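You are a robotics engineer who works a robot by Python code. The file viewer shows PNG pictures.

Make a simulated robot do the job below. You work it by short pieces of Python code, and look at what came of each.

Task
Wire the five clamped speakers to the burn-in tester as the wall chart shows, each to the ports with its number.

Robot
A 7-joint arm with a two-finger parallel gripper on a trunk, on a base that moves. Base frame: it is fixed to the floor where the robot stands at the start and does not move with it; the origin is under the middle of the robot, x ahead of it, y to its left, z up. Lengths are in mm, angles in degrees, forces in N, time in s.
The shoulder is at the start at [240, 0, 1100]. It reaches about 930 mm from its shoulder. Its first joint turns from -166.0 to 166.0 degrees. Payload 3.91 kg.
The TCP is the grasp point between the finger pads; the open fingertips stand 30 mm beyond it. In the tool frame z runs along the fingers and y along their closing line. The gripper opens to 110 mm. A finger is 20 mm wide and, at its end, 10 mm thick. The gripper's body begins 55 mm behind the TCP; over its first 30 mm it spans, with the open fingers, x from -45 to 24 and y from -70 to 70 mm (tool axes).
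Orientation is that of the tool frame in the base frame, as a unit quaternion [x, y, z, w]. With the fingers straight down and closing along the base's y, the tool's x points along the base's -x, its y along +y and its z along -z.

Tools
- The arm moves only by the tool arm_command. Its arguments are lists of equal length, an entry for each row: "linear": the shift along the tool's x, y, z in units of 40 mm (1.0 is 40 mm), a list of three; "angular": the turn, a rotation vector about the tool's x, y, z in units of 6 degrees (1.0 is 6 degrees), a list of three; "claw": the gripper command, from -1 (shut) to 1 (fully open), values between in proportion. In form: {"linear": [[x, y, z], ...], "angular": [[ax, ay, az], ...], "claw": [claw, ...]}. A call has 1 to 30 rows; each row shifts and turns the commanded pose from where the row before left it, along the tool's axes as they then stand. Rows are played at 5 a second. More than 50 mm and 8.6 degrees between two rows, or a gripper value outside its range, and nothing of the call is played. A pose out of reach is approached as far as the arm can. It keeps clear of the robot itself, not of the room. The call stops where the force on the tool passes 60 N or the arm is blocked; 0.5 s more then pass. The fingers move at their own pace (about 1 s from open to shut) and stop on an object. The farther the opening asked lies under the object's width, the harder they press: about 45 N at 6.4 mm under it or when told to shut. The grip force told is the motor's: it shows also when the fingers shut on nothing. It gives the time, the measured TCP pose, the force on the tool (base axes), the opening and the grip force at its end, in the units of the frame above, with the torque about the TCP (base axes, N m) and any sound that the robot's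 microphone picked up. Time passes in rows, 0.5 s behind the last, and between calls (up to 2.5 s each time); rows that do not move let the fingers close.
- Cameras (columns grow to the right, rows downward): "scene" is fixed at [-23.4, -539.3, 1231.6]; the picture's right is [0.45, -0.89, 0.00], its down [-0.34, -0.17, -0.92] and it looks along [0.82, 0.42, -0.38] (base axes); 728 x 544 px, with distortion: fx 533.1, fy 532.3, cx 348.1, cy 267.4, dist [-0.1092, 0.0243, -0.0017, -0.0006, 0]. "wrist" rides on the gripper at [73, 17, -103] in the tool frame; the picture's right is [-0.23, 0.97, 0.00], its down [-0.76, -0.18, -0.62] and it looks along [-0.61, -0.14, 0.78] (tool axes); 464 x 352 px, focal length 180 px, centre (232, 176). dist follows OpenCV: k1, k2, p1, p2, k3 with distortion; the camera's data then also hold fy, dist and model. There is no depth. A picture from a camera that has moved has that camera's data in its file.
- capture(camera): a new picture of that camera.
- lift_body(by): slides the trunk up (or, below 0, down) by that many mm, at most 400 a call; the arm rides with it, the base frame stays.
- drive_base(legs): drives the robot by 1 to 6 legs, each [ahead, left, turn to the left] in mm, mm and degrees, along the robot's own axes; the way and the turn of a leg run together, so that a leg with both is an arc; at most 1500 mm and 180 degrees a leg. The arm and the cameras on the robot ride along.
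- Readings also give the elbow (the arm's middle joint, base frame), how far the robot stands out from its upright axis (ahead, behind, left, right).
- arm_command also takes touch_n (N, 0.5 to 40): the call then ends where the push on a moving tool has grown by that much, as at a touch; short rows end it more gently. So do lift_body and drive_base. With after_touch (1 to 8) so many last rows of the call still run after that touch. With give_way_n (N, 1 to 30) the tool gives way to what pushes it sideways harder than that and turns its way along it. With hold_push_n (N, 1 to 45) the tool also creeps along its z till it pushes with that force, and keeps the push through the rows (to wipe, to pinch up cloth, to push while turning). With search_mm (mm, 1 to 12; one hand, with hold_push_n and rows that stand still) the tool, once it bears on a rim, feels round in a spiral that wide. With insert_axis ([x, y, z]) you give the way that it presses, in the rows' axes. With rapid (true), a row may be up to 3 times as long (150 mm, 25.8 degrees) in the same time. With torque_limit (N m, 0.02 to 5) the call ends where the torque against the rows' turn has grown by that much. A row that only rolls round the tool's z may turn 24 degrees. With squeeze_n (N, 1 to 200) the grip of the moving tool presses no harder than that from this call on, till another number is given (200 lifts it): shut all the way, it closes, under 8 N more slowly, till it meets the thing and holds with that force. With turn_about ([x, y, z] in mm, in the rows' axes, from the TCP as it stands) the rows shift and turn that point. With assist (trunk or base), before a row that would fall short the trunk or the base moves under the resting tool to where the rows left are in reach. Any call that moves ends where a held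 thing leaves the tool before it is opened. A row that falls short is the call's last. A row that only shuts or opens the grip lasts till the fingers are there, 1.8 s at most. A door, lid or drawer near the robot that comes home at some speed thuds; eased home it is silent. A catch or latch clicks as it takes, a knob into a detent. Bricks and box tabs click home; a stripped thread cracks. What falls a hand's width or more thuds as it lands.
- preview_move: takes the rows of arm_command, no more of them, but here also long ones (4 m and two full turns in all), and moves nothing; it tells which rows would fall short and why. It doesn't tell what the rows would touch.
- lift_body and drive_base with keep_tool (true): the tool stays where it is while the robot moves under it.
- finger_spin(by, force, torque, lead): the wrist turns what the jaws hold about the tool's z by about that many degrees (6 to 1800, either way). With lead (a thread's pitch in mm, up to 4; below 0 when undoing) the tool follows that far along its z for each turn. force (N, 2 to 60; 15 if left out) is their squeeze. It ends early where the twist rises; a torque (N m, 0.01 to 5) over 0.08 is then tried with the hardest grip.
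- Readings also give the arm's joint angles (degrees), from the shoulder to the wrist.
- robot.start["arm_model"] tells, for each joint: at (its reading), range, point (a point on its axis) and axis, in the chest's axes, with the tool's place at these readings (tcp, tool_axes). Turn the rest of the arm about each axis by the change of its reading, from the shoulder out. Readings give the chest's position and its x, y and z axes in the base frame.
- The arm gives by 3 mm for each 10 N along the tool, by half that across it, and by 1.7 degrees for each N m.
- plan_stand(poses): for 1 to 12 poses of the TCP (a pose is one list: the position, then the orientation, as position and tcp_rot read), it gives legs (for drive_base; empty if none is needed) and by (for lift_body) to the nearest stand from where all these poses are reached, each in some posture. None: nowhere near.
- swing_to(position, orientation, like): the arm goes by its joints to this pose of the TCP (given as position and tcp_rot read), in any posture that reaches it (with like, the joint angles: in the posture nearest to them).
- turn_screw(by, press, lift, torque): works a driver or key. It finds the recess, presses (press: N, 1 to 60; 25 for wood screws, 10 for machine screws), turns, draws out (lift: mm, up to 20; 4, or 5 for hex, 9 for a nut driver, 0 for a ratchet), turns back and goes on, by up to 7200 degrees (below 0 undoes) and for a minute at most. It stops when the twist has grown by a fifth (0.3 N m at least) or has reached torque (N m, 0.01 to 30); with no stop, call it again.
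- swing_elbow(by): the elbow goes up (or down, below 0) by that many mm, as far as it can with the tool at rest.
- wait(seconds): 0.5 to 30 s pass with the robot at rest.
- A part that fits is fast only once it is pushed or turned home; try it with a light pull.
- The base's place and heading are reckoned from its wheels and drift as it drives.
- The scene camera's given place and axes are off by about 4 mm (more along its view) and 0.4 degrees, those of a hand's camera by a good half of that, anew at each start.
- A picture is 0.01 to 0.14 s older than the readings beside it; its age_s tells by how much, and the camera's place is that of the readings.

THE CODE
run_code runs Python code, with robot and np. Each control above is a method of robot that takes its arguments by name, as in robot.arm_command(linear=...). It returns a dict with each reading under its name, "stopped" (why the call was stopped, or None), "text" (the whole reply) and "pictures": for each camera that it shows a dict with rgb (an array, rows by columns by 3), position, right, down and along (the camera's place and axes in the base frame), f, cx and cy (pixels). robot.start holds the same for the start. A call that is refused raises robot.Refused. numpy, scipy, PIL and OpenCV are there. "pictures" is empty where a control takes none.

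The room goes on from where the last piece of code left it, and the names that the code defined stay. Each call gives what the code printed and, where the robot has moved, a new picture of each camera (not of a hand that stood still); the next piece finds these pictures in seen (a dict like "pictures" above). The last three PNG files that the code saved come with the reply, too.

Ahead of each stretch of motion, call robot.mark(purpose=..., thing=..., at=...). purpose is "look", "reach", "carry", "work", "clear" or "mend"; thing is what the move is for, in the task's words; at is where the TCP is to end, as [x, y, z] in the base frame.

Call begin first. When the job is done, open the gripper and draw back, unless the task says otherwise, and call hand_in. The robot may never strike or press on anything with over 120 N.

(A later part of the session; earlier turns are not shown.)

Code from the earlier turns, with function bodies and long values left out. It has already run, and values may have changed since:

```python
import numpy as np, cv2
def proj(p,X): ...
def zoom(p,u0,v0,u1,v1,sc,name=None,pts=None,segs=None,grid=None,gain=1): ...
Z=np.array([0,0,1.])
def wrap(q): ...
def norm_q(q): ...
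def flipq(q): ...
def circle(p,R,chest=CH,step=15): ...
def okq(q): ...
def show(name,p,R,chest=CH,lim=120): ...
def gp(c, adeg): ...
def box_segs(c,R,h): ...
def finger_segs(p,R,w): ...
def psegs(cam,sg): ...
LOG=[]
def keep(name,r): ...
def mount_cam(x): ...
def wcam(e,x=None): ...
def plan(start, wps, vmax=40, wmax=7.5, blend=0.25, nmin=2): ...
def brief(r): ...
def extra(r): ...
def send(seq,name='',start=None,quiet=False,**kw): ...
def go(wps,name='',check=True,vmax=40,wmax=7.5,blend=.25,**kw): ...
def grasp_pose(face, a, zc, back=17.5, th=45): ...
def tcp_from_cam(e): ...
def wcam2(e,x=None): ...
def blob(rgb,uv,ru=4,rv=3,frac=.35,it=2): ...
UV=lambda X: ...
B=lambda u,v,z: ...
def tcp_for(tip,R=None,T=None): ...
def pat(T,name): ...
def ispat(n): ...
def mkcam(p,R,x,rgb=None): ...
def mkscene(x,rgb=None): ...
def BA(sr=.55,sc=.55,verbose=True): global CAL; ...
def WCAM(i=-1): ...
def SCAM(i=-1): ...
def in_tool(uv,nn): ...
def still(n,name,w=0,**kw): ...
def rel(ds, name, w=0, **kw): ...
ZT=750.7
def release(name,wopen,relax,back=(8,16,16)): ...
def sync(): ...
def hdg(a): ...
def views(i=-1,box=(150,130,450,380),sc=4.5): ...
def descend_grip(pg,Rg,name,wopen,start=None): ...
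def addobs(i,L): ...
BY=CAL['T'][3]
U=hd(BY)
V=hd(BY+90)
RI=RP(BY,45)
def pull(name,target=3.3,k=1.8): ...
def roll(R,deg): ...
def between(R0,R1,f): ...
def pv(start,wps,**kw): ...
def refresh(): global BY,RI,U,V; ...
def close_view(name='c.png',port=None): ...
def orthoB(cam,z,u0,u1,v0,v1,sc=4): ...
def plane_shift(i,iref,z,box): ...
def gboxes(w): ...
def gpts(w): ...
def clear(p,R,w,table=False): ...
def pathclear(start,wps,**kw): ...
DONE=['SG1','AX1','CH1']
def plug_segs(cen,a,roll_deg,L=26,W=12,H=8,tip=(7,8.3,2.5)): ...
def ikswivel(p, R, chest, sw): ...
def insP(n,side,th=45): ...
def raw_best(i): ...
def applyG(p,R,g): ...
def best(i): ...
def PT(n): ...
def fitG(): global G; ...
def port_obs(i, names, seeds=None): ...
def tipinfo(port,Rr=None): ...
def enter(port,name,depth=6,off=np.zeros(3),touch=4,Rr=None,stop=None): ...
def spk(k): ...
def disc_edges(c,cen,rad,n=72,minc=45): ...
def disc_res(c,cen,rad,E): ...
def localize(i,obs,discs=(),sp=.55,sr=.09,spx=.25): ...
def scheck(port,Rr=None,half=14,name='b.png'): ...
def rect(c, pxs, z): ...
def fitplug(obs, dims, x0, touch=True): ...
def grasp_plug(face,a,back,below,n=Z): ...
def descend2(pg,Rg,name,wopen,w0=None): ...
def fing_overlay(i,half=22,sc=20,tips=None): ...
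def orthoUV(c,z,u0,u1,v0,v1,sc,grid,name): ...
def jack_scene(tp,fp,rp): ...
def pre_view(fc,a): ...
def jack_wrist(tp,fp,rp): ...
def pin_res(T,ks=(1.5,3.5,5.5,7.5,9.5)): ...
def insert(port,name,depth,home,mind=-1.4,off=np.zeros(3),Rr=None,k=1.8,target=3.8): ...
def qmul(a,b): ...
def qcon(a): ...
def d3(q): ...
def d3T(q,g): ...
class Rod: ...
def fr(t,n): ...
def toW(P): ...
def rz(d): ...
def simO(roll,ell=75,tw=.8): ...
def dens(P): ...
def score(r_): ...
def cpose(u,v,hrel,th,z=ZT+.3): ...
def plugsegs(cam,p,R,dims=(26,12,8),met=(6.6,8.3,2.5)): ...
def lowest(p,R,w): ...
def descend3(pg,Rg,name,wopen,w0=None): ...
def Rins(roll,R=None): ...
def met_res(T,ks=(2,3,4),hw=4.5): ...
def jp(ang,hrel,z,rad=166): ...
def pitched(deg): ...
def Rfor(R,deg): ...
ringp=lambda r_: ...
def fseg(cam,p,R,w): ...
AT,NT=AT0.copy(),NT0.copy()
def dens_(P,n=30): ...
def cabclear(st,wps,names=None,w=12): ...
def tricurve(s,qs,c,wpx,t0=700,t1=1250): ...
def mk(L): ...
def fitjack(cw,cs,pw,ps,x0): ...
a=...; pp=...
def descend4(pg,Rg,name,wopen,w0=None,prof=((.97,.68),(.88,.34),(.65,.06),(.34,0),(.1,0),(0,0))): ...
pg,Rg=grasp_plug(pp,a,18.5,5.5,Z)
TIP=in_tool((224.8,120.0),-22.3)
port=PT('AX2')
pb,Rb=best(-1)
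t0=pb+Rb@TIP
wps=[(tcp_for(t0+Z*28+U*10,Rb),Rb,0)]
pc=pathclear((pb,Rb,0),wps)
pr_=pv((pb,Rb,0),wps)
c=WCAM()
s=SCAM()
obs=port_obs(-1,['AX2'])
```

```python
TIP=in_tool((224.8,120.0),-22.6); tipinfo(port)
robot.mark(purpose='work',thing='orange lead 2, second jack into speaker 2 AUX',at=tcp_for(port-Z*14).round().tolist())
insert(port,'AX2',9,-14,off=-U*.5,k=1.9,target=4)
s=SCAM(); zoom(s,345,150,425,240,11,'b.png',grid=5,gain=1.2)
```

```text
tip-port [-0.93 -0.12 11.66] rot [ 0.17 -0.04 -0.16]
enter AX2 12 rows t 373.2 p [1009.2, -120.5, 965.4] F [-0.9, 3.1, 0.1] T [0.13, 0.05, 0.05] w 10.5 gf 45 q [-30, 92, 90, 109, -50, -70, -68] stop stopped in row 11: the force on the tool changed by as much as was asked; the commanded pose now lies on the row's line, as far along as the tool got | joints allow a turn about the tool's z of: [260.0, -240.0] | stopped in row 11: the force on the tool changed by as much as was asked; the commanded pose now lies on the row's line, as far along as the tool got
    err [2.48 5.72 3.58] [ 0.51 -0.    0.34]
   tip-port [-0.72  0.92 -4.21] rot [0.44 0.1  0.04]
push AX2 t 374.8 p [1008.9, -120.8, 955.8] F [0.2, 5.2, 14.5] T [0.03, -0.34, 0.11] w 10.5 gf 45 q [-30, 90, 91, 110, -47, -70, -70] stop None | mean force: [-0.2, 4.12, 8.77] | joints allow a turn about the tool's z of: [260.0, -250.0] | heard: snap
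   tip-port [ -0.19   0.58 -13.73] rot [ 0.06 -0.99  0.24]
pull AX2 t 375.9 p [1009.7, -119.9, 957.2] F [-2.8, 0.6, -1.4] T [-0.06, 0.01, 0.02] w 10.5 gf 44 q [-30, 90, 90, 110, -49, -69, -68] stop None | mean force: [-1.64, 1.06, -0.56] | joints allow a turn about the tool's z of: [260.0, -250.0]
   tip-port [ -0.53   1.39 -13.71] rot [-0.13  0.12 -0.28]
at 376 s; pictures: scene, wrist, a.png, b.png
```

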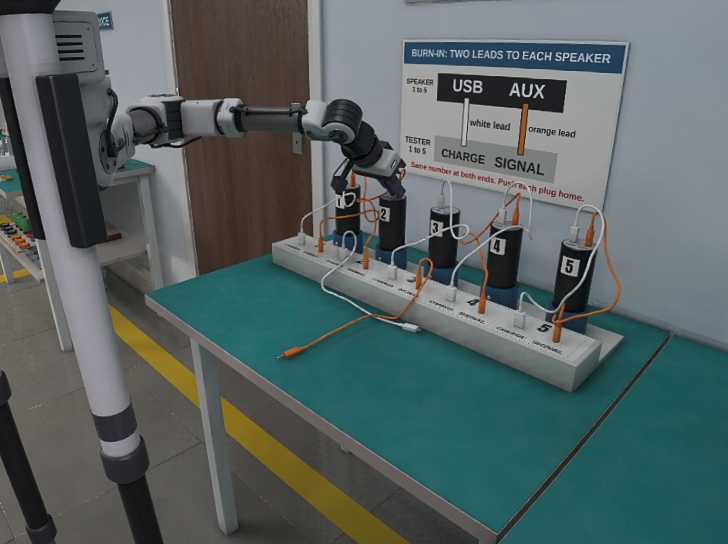

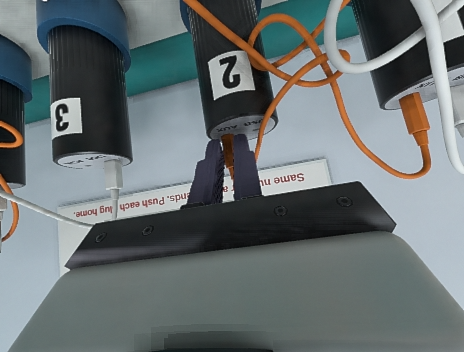

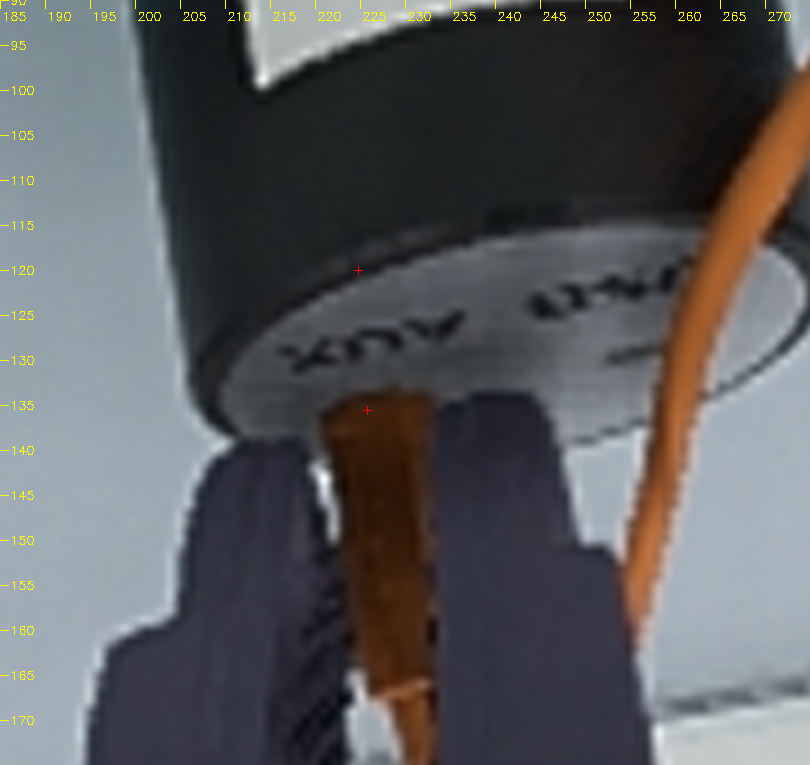

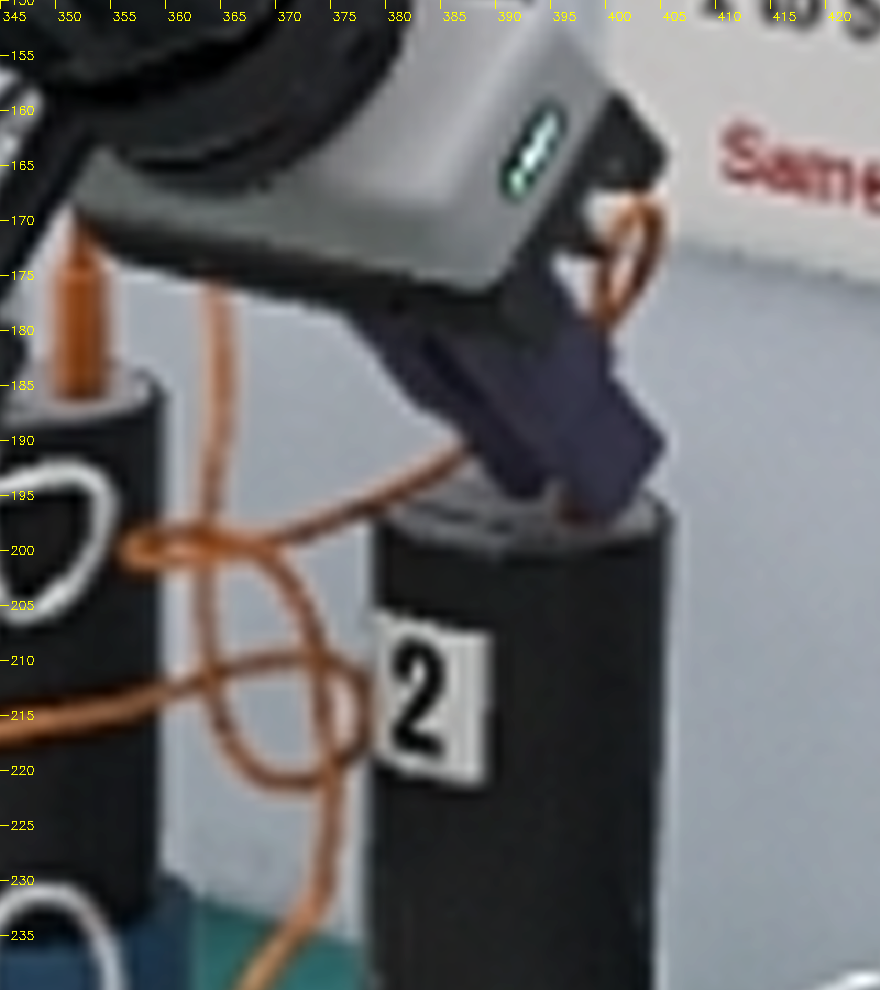

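```python
r=rel([-AT*1.7,AT*0,AT*0],'pull AX2'); d=tipinfo(port)
if d[2]<-12.5:
    pb,Rb=best(-1); z_=Rb[:,2]
    robot.mark(purpose='clear',thing='orange lead 2, cable off the USB port',at=(pb-z_*48).round().tolist())
    p1=pb-Z*1.0
    r=send([(p1,Rb,30),(pb,Rb,96),(pb,Rb,96),(pb-z_*8,Rb,96),(pb-z_*26,Rb,96),(pb-z_*48,Rb,96)],'release AX2',start=(pb,Rb,0)); DONE.append('AX2')
    s=SCAM(); zoom(s,345,150,425,240,11,'b.png',grid=5,gain=1.2)
    c=WCAM(); zoom(c,160,0,400,200,4.5,'a.png',grid=10)
```

```text
pull AX2 t 376.7 p [1009.9, -119.8, 957.4] F [-2.4, -1.4, -4.5] T [-0.09, 0.11, -0.02] w 10.5 gf 45 q [-30, 90, 90, 109, -49, -69, -68] stop None | mean force: [-3.0, -0.58, -2.88] | joints allow a turn about the tool's z of: [260.0, -250.0]
   tip-port [ -0.61   1.09 -12.68] rot [-0.1   0.27 -0.38]
release AX2 6 rows t 379.8 p [976.6, -112.7, 993.4] F [-0.1, 0.1, -0.3] T [0.0, 0.0, 0.0] w 96.1 gf 0 q [-32, 93, 86, 116, -52, -74, -70] stop None | joints allow a turn about the tool's z of: [260.0, -240.0]
    err [1.3  1.07 1.4 ] [-0.11 -0.15  0.67]
at 380 s; pictures: scene, wrist, b.png, a.png
```

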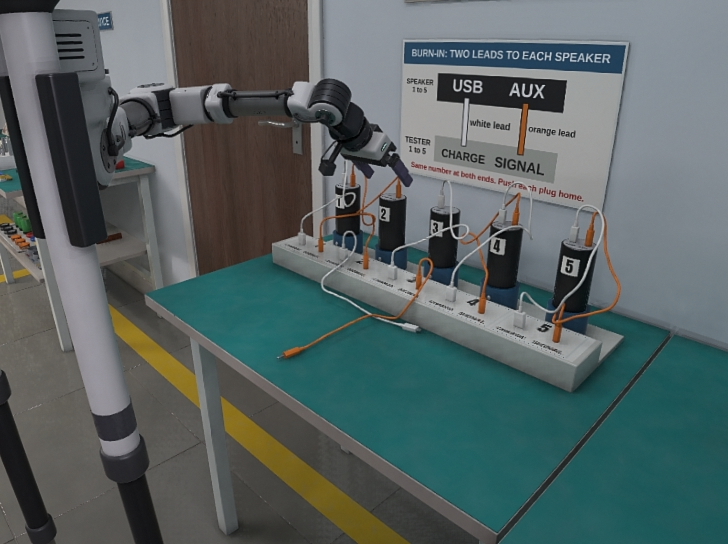

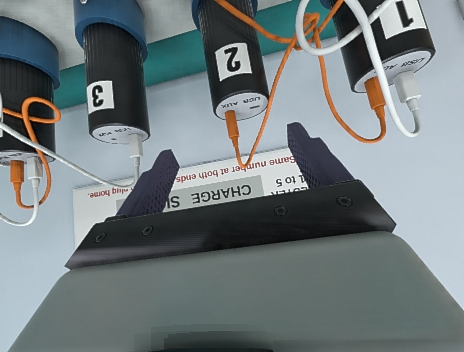

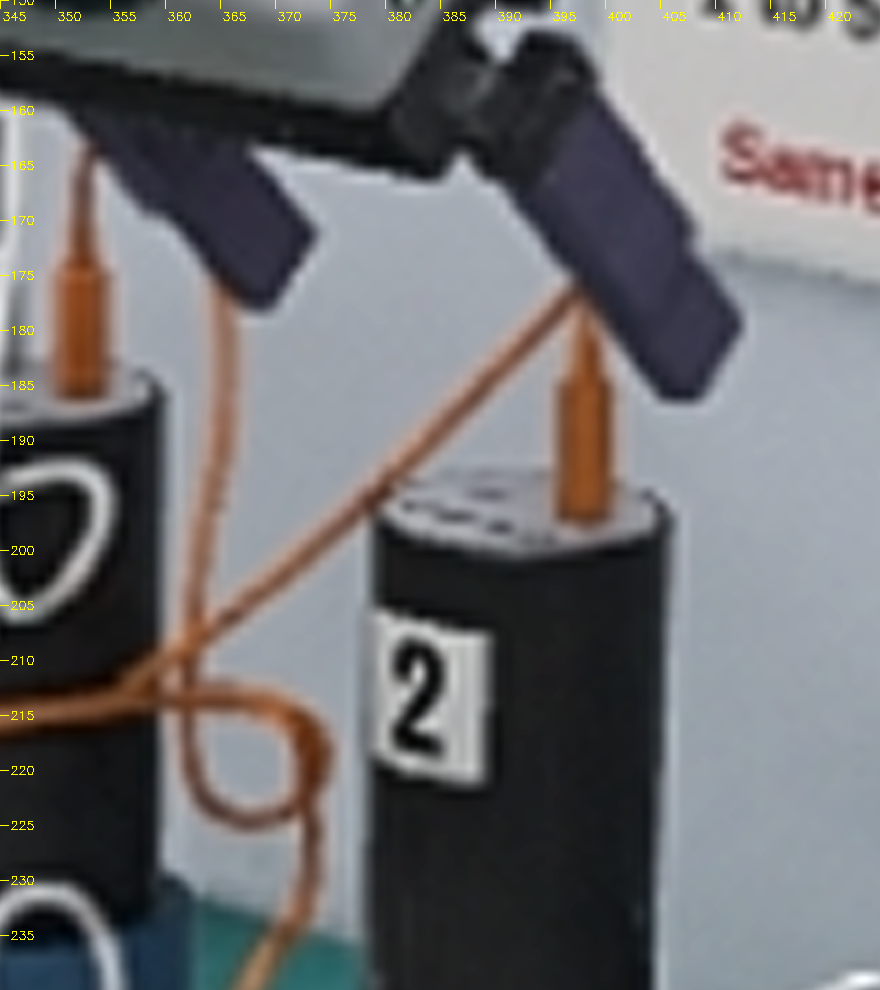

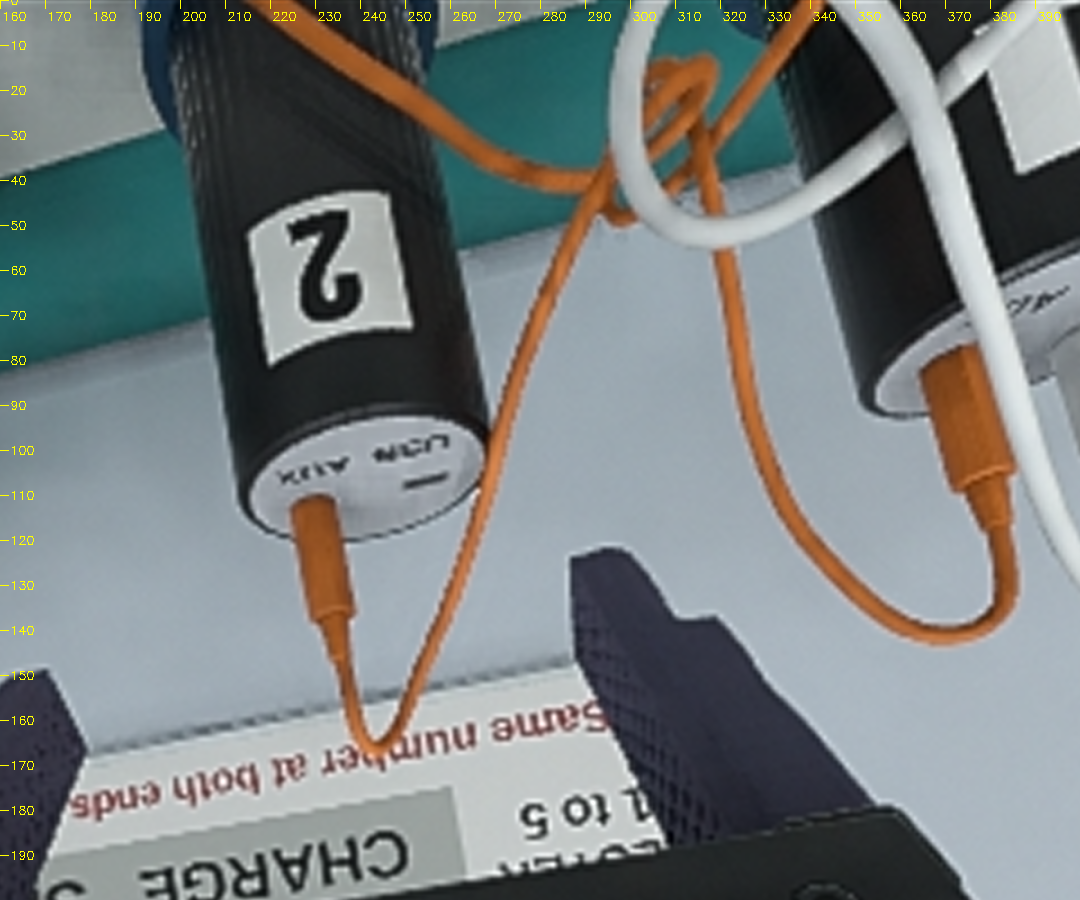

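```python
s=SCAM(); c=WCAM(); iAX2=len(LOG)-1
o=tricurve(s,[(397,176.5),(390,184),(384,190),(379,195.3),(370,203),(362,209)],c,[(246,165),(252,152),(258,137),(264,120),(269,100),(275,82),(284,60),(293,40),(303,24),(315,14)],900,1400)
pA=PT('AX2'); zoom(c,218,100,258,150,18,'a.png',grid=5,pts=proj(c,np.array([pA-U*5.2,pA-U*5.2+Z*28])))
zoom(s,270,338,310,363,24,'b.png',grid=2)
zoom(s,385,312,430,342,22,'c.png',grid=2)
```

```text
(397, 176.5) [1033.  223.  965.] 0.2 [254. 148.]
(390, 184) [1024.  234.  947.] 0.1 [261. 128.]
(384, 190) [1013.  242.  934.] 0.4 [267. 110.]
(379, 195.3) [1003.  248.  923.] 0.2 [271.  93.]
(370, 203) [988. 261. 906.] 0.2 [283.  62.]
(362, 209) [977. 274. 892.] 0.2 [298.  32.]
at 380 s; pictures: a.png, b.png, c.png
```

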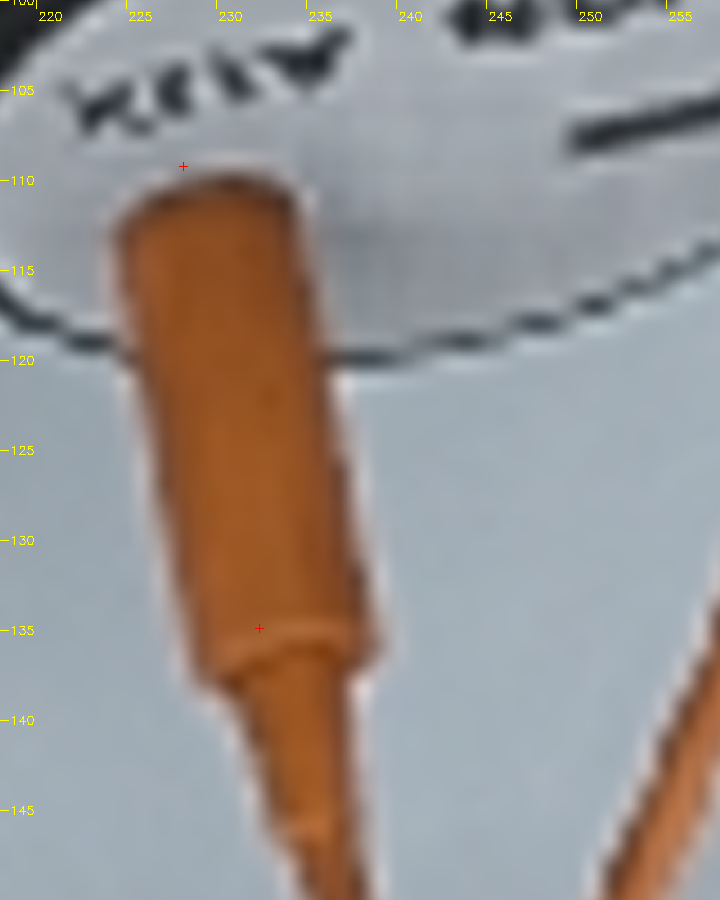

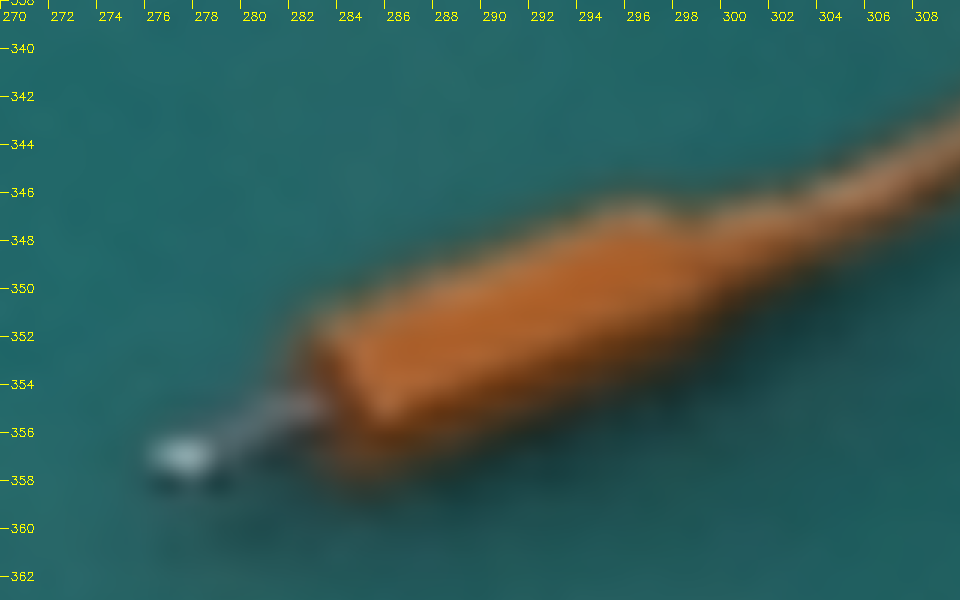

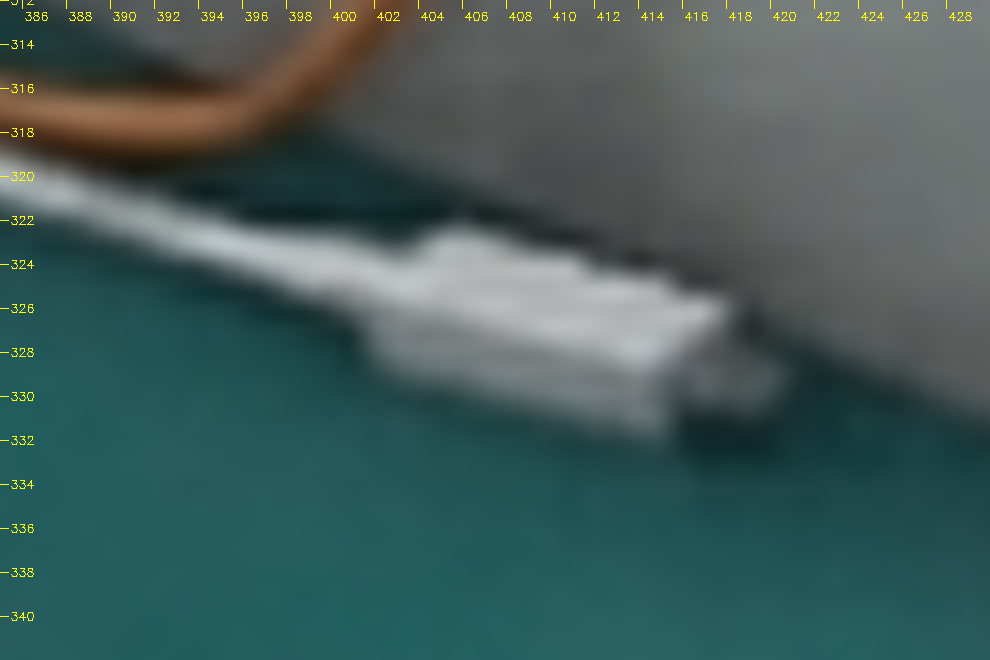

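```python
names_=[(i,L_.get('name')) for i,L_ in enumerate(LOG)][-10:]; print(names_, LOG[-1].keys())
ii=[i for i,n_ in names_ if n_=='pre AX2']
i0=ii[0] if ii else len(LOG)-8
c=WCAM(i0); zoom(c,85,155,135,215,15,'a.png',grid=5)
```

```text
[(157, 'pull CH2'), (158, 'release'), (159, 'pre AX2'), (160, 'grip AX2'), (161, 'carry AX2'), (162, 'enter AX2'), (163, 'push AX2'), (164, 'pull AX2'), (165, 'pull AX2'), (166, 'release AX2')] dict_keys(['name', 'r', 'w', 's'])
at 380 s; pictures: a.png
```

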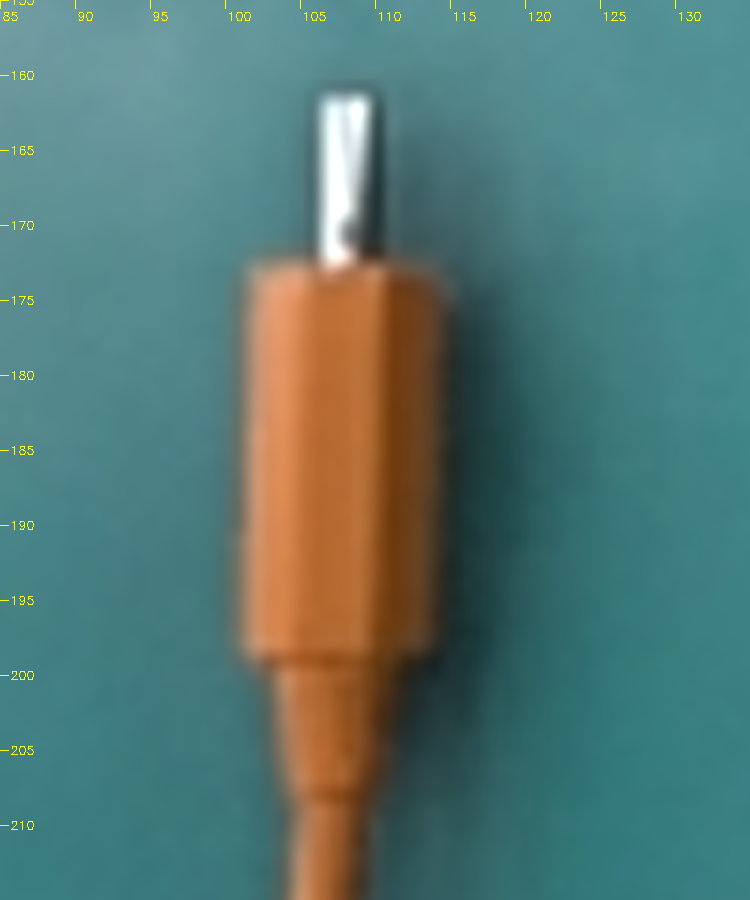

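```python
s=SCAM(); ps=[(276.3,357.6),(283.5,354.8),(298,349.2)]
pp,a=fitjack(c,s,[(108.5,161.2),(108.1,173.6),(107.4,199.0)],ps,np.r_[B(605,96,756),BY+175,3])
pg,Rg=grasp_plug(pp,a,18.5,5.3,Z); print(UV(pg),lowest(pg,Rg,22))
sync(); pb,Rb=best(-1); print(UV(pb))
wps=[(B(880,178,995),between(Rb,Rg,.18),50),(B(740,128,905),between(Rb,Rg,.7),22),(pg+Z*48+U*12,Rg,22),(pg+Z*21,Rg,22)]
pc=pathclear((pb,Rb,96),wps); pr_=pv((pb,Rb,96),wps); print(pc,pr_,cabclear((pb,Rb,96),wps,['W2','O3'],w=60))
if 'every row' in pr_[1] and pc[2][0]>12:
    robot.mark(purpose='reach',thing='orange lead 3, second jack',at=pg.round().tolist())
    r=go(wps,'pre AX3'); pre_view(pp,a)
    s=SCAM(); zoom(s,270,338,310,363,24,'b.png',grid=2)
```

```text
jack face [605.47  96.92 755.69] hrel 173.4 pitch 0.2 sd [0.36 0.4  0.37 1.12 1.07] res [-0.  -0.1  0.  -0.1 -0.1  0.4  0.1 -0.1  0.  -0.  -0.4  0.1  0.3  0.  -0.1]
[637.83  93.19 778.77] -0.3
[961.04 201.73 994.25]
(16, 0, (48.9, 'spk2', np.str_('tipR'))) (16, 'every row is in reach') {'W2': (79.5, 0, 'tipL'), 'O3': (86.9, 15, 'lug')}
pre AX3 16 rows t 383.6 p [635.3, -110.4, 799.5] F [-0.3, 0.2, 0.7] T [0.0, -0.02, -0.02] w 21.4 gf 0 q [-16, 74, 103, 111, -113, -98, -74] stop None | joints allow a turn about the tool's z of: [250.0, -130.0]
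    err [ 1.26  5.79 -0.27] [ 0.01 -0.01  0.14]
at 384 s; pictures: scene, wrist, a.png, b.png
```

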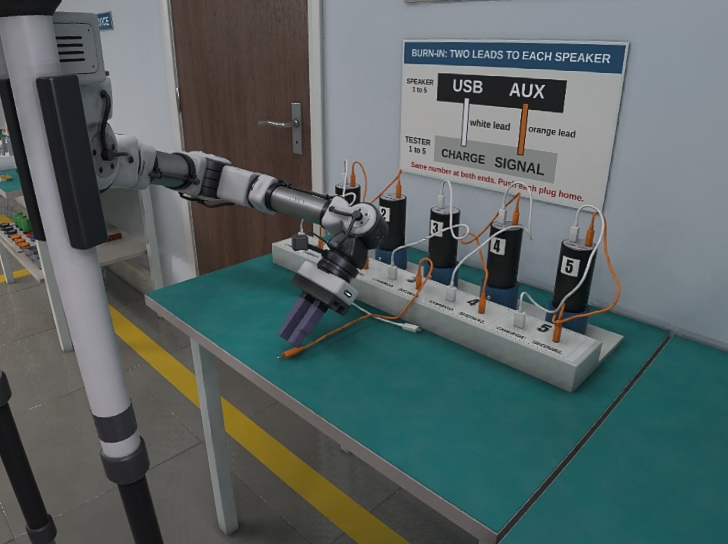

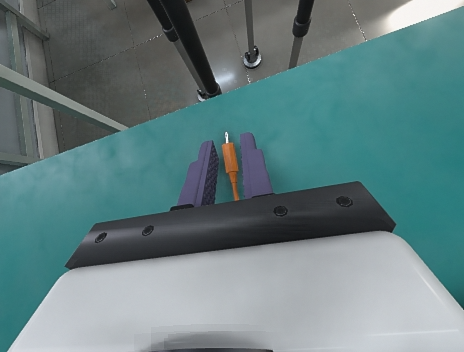

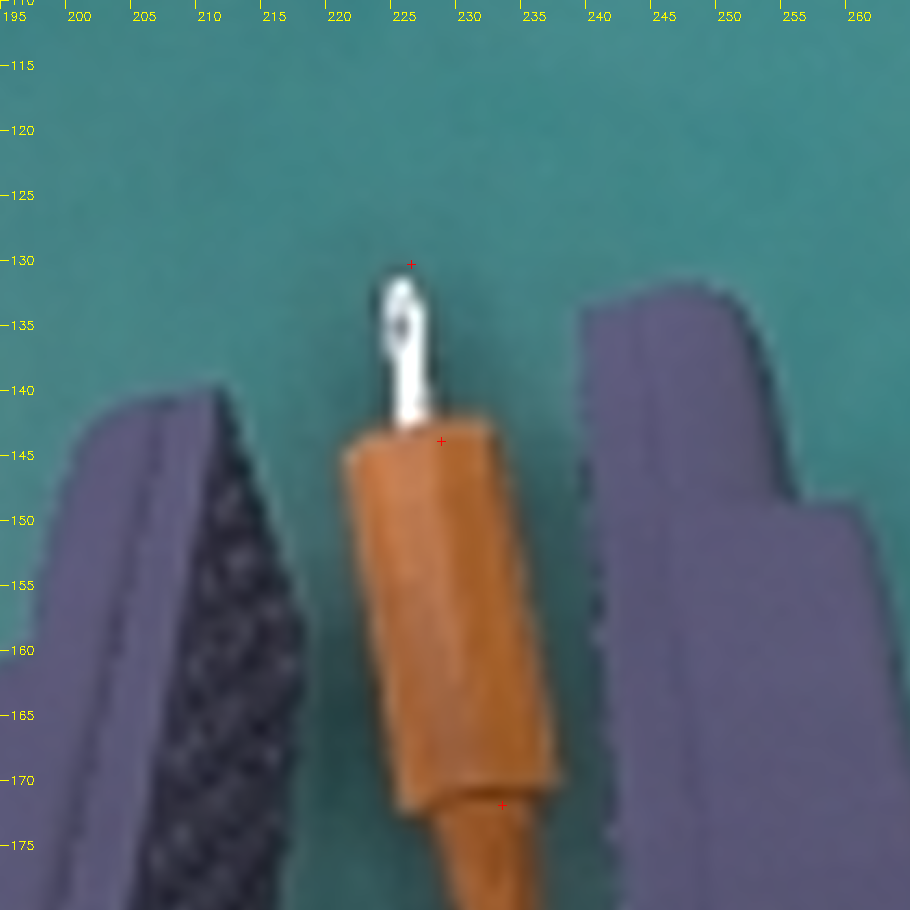

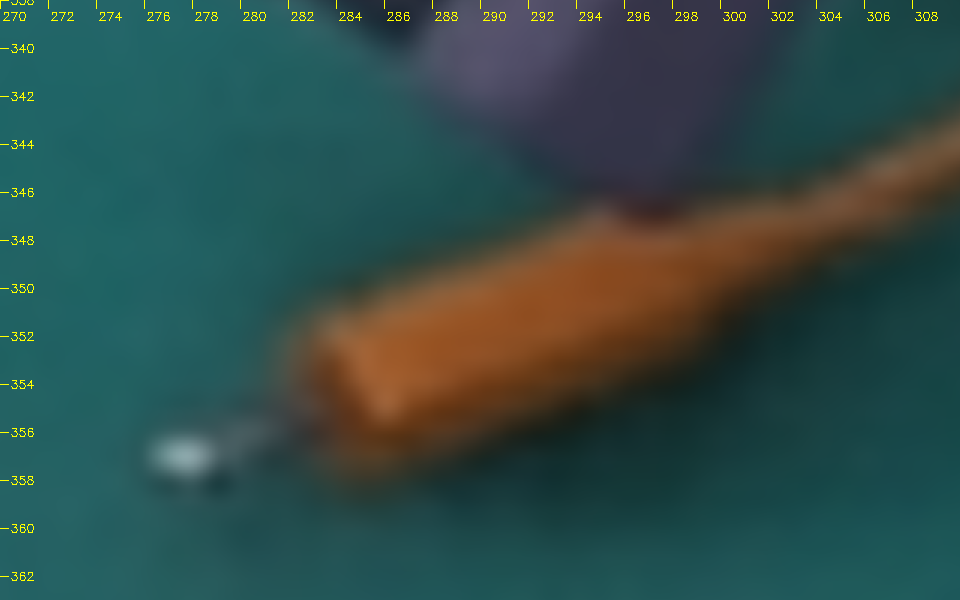

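```python
fc,a=jack_wrist((225.7,130.8),(227.0,142.7),(231.6,170.8))
pg,Rg=grasp_pose(fc,a,ZT+.5,18.5)
r=descend3(pg,Rg,'grip AX3',20,21.4)
close_view('a.png'); pb,Rb=best(-1); print(lowest(pb,Rb,10))
```

```text
jack [591.96 -97.33 756.  ] [ 603.68 -103.13  759.2 ] [ 628.52 -114.98  759.2 ] 154.50818557022592 154.23888920862262
grip AX3 7 rows t 385.4 p [636.9, -115.1, 778.3] F [0.9, -0.3, 0.9] T [0.04, 0.0, 0.02] w 9.8 gf 45 q [-15, 72, 104, 109, -111, -98, -72] stop None | mean force: [0.35, 0.19, 1.67] | joints allow a turn about the tool's z of: [240.0, -130.0]
    err [ 3.34  2.28 -1.18] [ 0.14  0.1  -0.07]
0.0
at 385 s; pictures: scene, wrist, a.png
```

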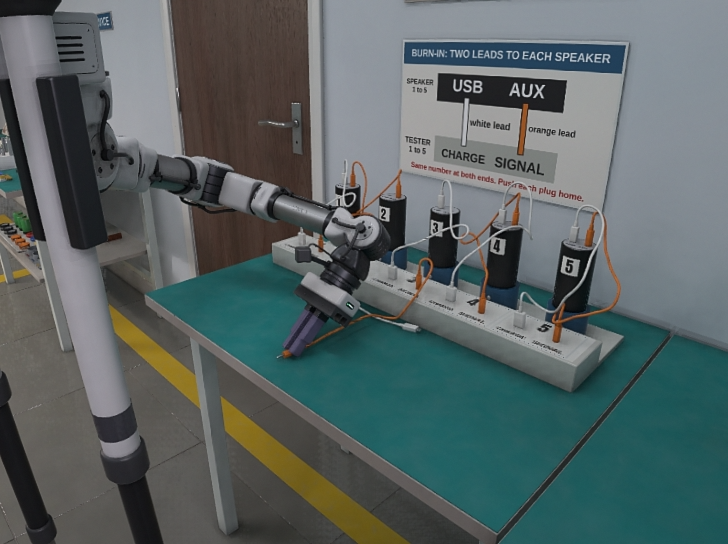

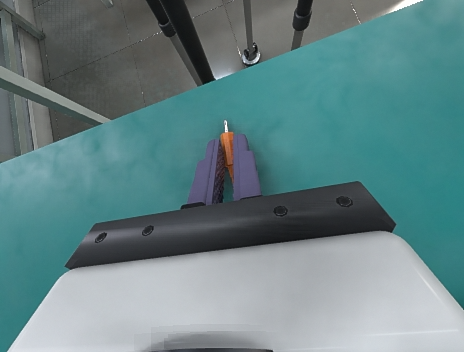

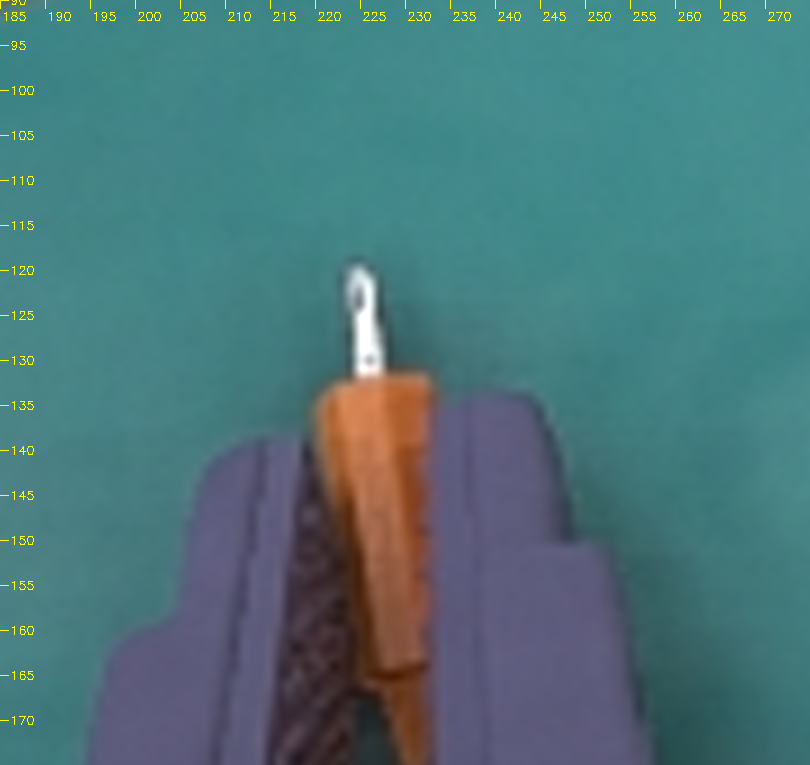

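```python
TIP=in_tool((224.7,119.0),-23.1); print(TIP,TIP@AT)
port=PT('AX3'); sync(); pb,Rb=best(-1); t0=pb+Rb@TIP; print(UV(t0))
wps=[(tcp_for(t0+Z*28+U*10+V*3,Rb),Rb,0)]
for (u,v,z),f in (((700,122,865),.28),((820,120,960),.66),((935,92,1016),.96),((1018,62,1006),1),((1028,60,966),1)):
    R=between(Rb,RI,f); wps.append((tcp_for(B(u,v,z),R),R,0))
wps.append((tcp_for(port+Z*12),RI,0))
pc=pathclear((pb,Rb,0),wps); pr_=pv((pb,Rb,0),wps); print(pc,pr_)
seq=plan((pb,Rb,0),wps)
for x in seq: print(UV(x[0]+x[1]@TIP).round(),clear(x[0],x[1],10))
print(clear(tcp_for(port-Z*14),RI,10),clear(tcp_for(port-Z*14),RI,16))
```

```text
[16.8   0.62 49.47] 46.860357569157784
[592.37  99.01 756.06]
(19, 18, (5.3, 'UC3', np.str_('tipR'))) (19, 'every row is in reach')
[598. 101. 770.] (96.9, 'tester', np.str_('wrist'))
[617. 105. 796.] (106.8, 'tester', np.str_('lug'))
[645. 111. 819.] (114.9, 'tester', np.str_('lug'))
[673. 117. 843.] (129.0, 'tester', np.str_('lug'))
[702. 121. 866.] (135.0, 'tester', np.str_('tipR'))
[727. 121. 885.] (132.6, 'tester', np.str_('tipR'))
[752. 121. 905.] (138.1, 'CH3', np.str_('tipR'))
[778. 121. 925.] (138.4, 'CH3', np.str_('tipR'))
[804. 120. 947.] (146.8, 'CH3', np.str_('tipL'))
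[832. 117. 965.] (147.9, 'spk3', np.str_('tipL'))
[863. 109. 980.] (133.0, 'spk3', np.str_('tipL'))
[895. 102. 995.] (122.0, 'UC3', np.str_('tipL'))
[ 926.   94. 1010.] (111.0, 'UC3', np.str_('tipL'))
[ 961.   83. 1013.] (90.6, 'UC3', np.str_('tipR'))
[ 998.   69. 1008.] (67.7, 'UC3', np.str_('tipR'))
[1022.   61.  987.] (44.1, 'UC3', np.str_('tipR'))
[1024.   61.  957.] (15.6, 'UC3', np.str_('tipR'))
[1019.   63.  941.] (7.1, 'UC3', np.str_('tipR'))
[1017.   64.  937.] (6.3, 'UC3', np.str_('tipR'))
(4.4, 'spk3', np.str_('tipL')) (3.3, 'UC3', np.str_('tipR'))
at 385 s; pictures: scene, wrist
```

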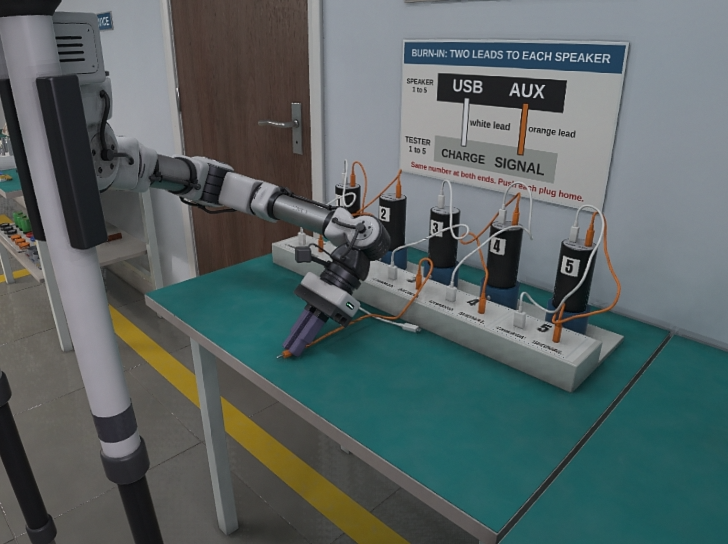

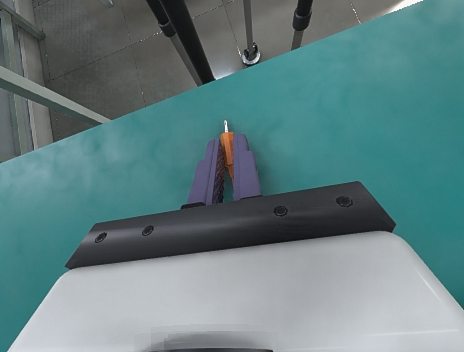

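```python
wps=[(tcp_for(t0+Z*28+U*10+V*3,Rb),Rb,0)]
for (u,v,z),f in (((700,122,865),.28),((820,120,960),.66),((935,88,1016),.96),((1024,57,1008),1),((1032,57,968),1),((1024,61,946),1)):
    R=between(Rb,RI,f); wps.append((tcp_for(B(u,v,z),R),R,0))
wps.append((tcp_for(port+Z*12),RI,0))
pc=pathclear((pb,Rb,0),wps); pr_=pv((pb,Rb,0),wps); print(pc,pr_)
if 'every row' in pr_[1]:
    robot.mark(purpose='carry',thing='orange lead 3, second jack to speaker 3 AUX',at=tcp_for(port-Z*14).round().tolist())
    r=go(wps,'carry AX3')
    tipinfo(port); close_view('a.png',port); scheck(port,half=20)
    s=SCAM(); zoom(s,300,140,520,375,4.5,'c.png',grid=10,gain=1.2)
```

```text
(19, 18, (5.3, 'UC3', np.str_('tipR'))) (19, 'every row is in reach')
carry AX3 19 rows t 389.6 p [963.2, -252.1, 983.5] F [-1.1, -1.8, 2.9] T [0.01, -0.01, -0.01] w 9.8 gf 45 q [-11, 96, 92, 103, -52, -76, -80] stop None | joints allow a turn about the tool's z of: [260.0, -210.0]
    err [ 1.32  6.62 -0.16] [-0.21 -0.14  0.18]
   tip-port [-2.47  1.73 12.53] rot [-0.25 -0.14 -0.05]
   scene tip [450.68 204.53] port [451.67 210.5 ] per U,V,Z [[0.29, -0.1], [-0.41, -0.1], [0.03, -0.48]]
at 390 s; pictures: scene, wrist, a.png, b.png, c.png
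```

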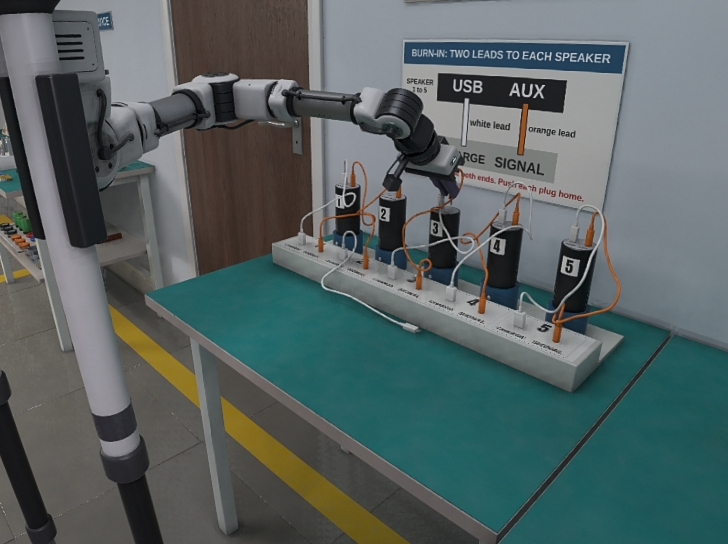

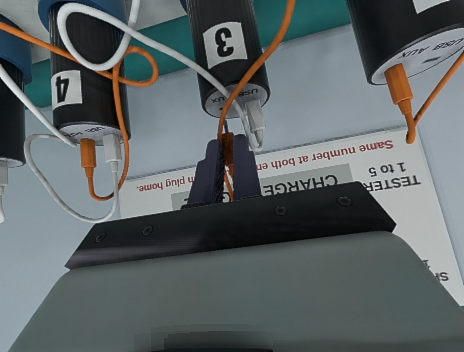

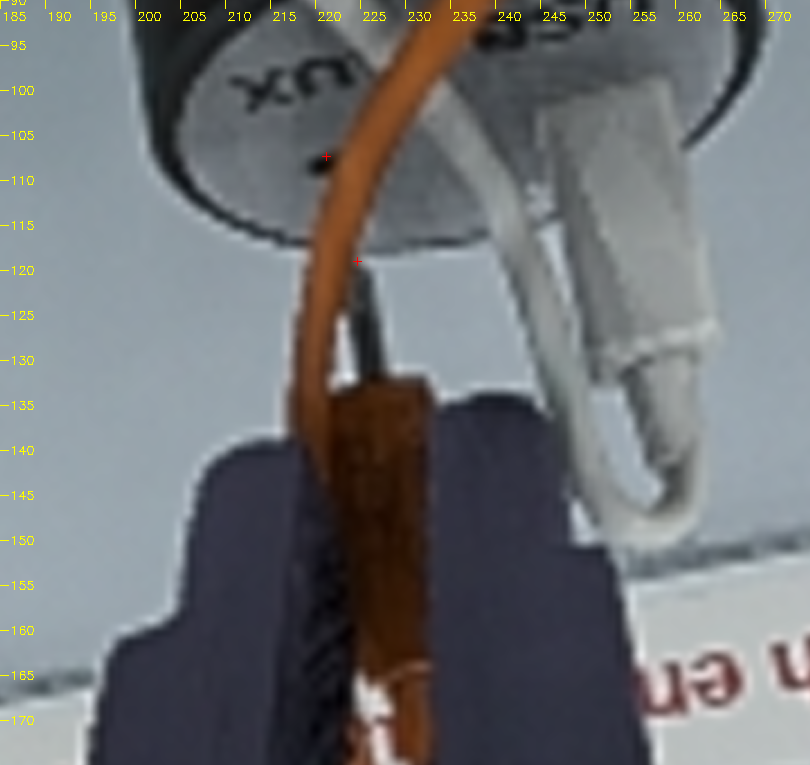

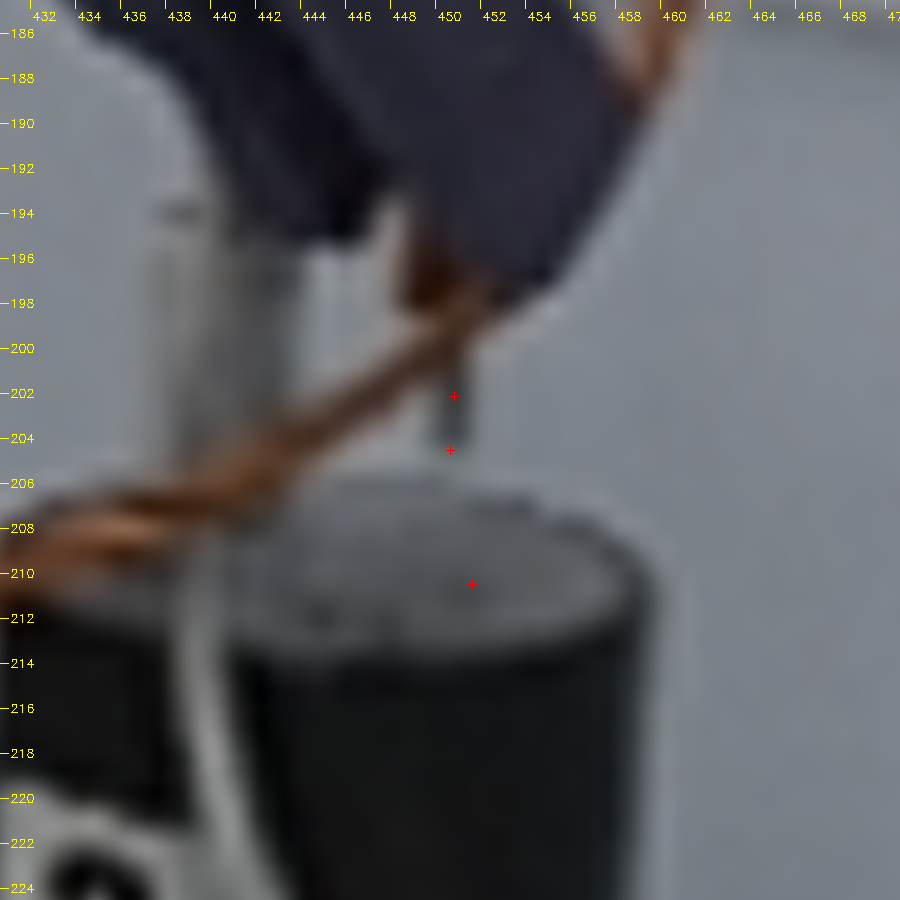

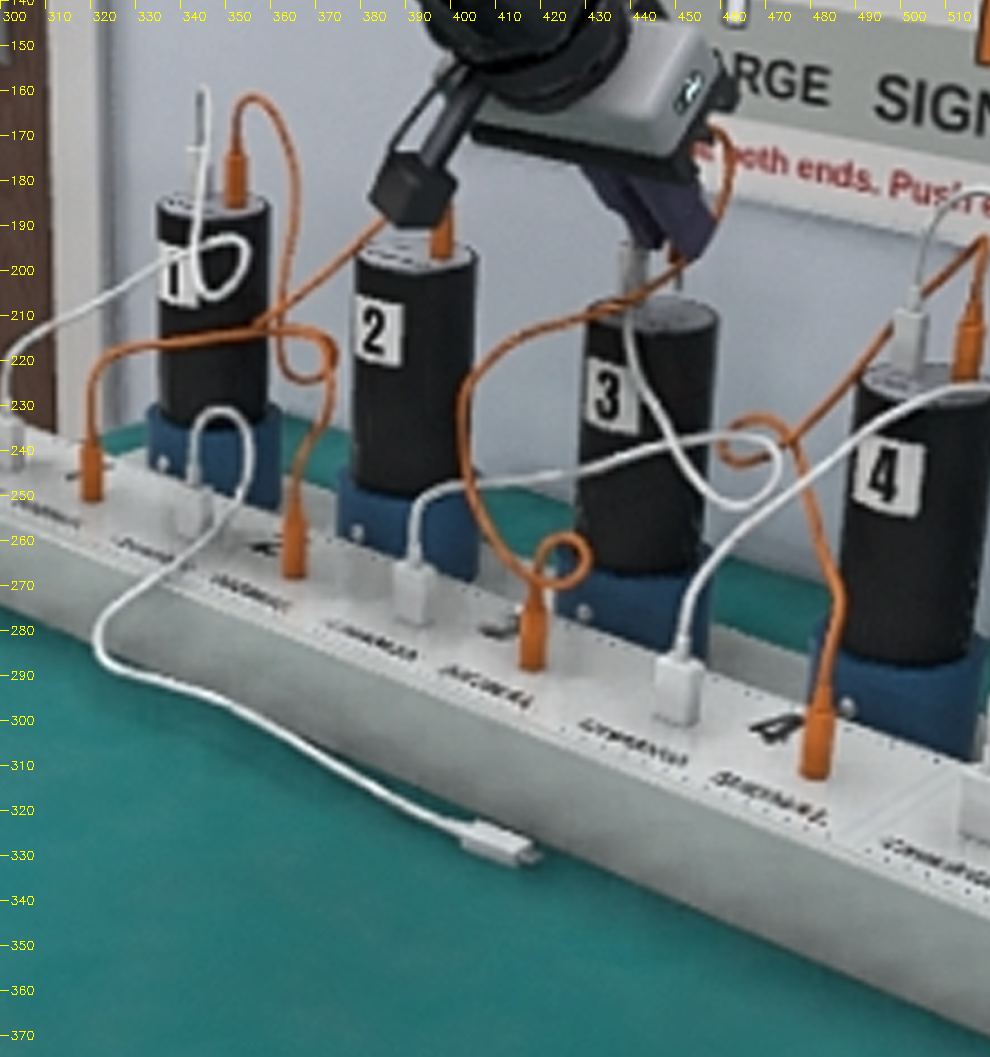

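```python
r=robot.wait(seconds=0.5); print(r['text'])
c=WCAM(); s=SCAM()
zoom(c,195,70,280,185,9,'a.png',grid=5,gain=1.7)
zoom(s,425,160,475,230,14,'b.png',grid=5,gain=1.7)
o=tricurve(s,[(454,196.5),(450,199.5),(445,203),(440,206.3),(432,209.5),(420,213)],c,[(222,150),(219.5,138),(219.5,128),(221,118),(224.5,108),(229,99),(236,90),(250,72),(270,48),(285,25)],900,1400)
o=tricurve(s,[(439,210),(439.5,217),(441,223),(445,233)],c,[(250,143),(246,130),(242,116),(237,106),(230,99),(220,90),(200,72),(160,46)],900,1400)
```

```text
t: 390.3
position: [963.5, -251.9, 983.3]
tcp_rot: [0.147, 0.912, -0.063, 0.378]
contact_force: [0.8, -1.1, 3.0]
mean force: [-0.55, -1.1, 2.2]
ft_torque: [0.01, -0.02, -0.02]
gripper_width: 9.8
gripper_force: 44.9
joint angles: [-10.7, 96.4, 91.5, 102.8, -51.6, -76.1, -80.1]
elbow: [799.3, 155.3, 1140.9]
trunk travel left (down, up): [-618.0, 65.0]
robot x, y, heading: [204.7, 122.8, 0.0]
stands out: [790.0, 340.0, 340.0, 421.0]
chest position: [343.1, 120.9, 1102.4]
chest axes: [[1.0, 0.0037, 0.0002], [-0.0037, 1.0, 0.0], [-0.0002, 0.0, 1.0]]
(454, 196.5) [1014.   59.  955.] 0.3 [220. 140.]
(450, 199.5) [1004.   61.  951.] 0.4 [219. 131.]
(445, 203) [995.  66. 944.] 0.1 [221. 117.]
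(440, 206.3) [989.  73. 937.] 0.3 [228. 103.]
(432, 209.5) [981.  86. 930.] 0.3 [242.  82.]
(420, 213) [969. 106. 921.] 0.3 [271.  47.]
(439, 210) [983.  71. 931.] 0.1 [222.  91.]
(439.5, 217) [972.  60. 922.] 0.3 [200.  72.]
(441, 223) [961.  48. 915.] 0.2 [174.  55.]
(445, 233) [966.  41. 895.] 10.1 [163.  36.]
at 390 s; pictures: scene, wrist, a.png, b.png
```

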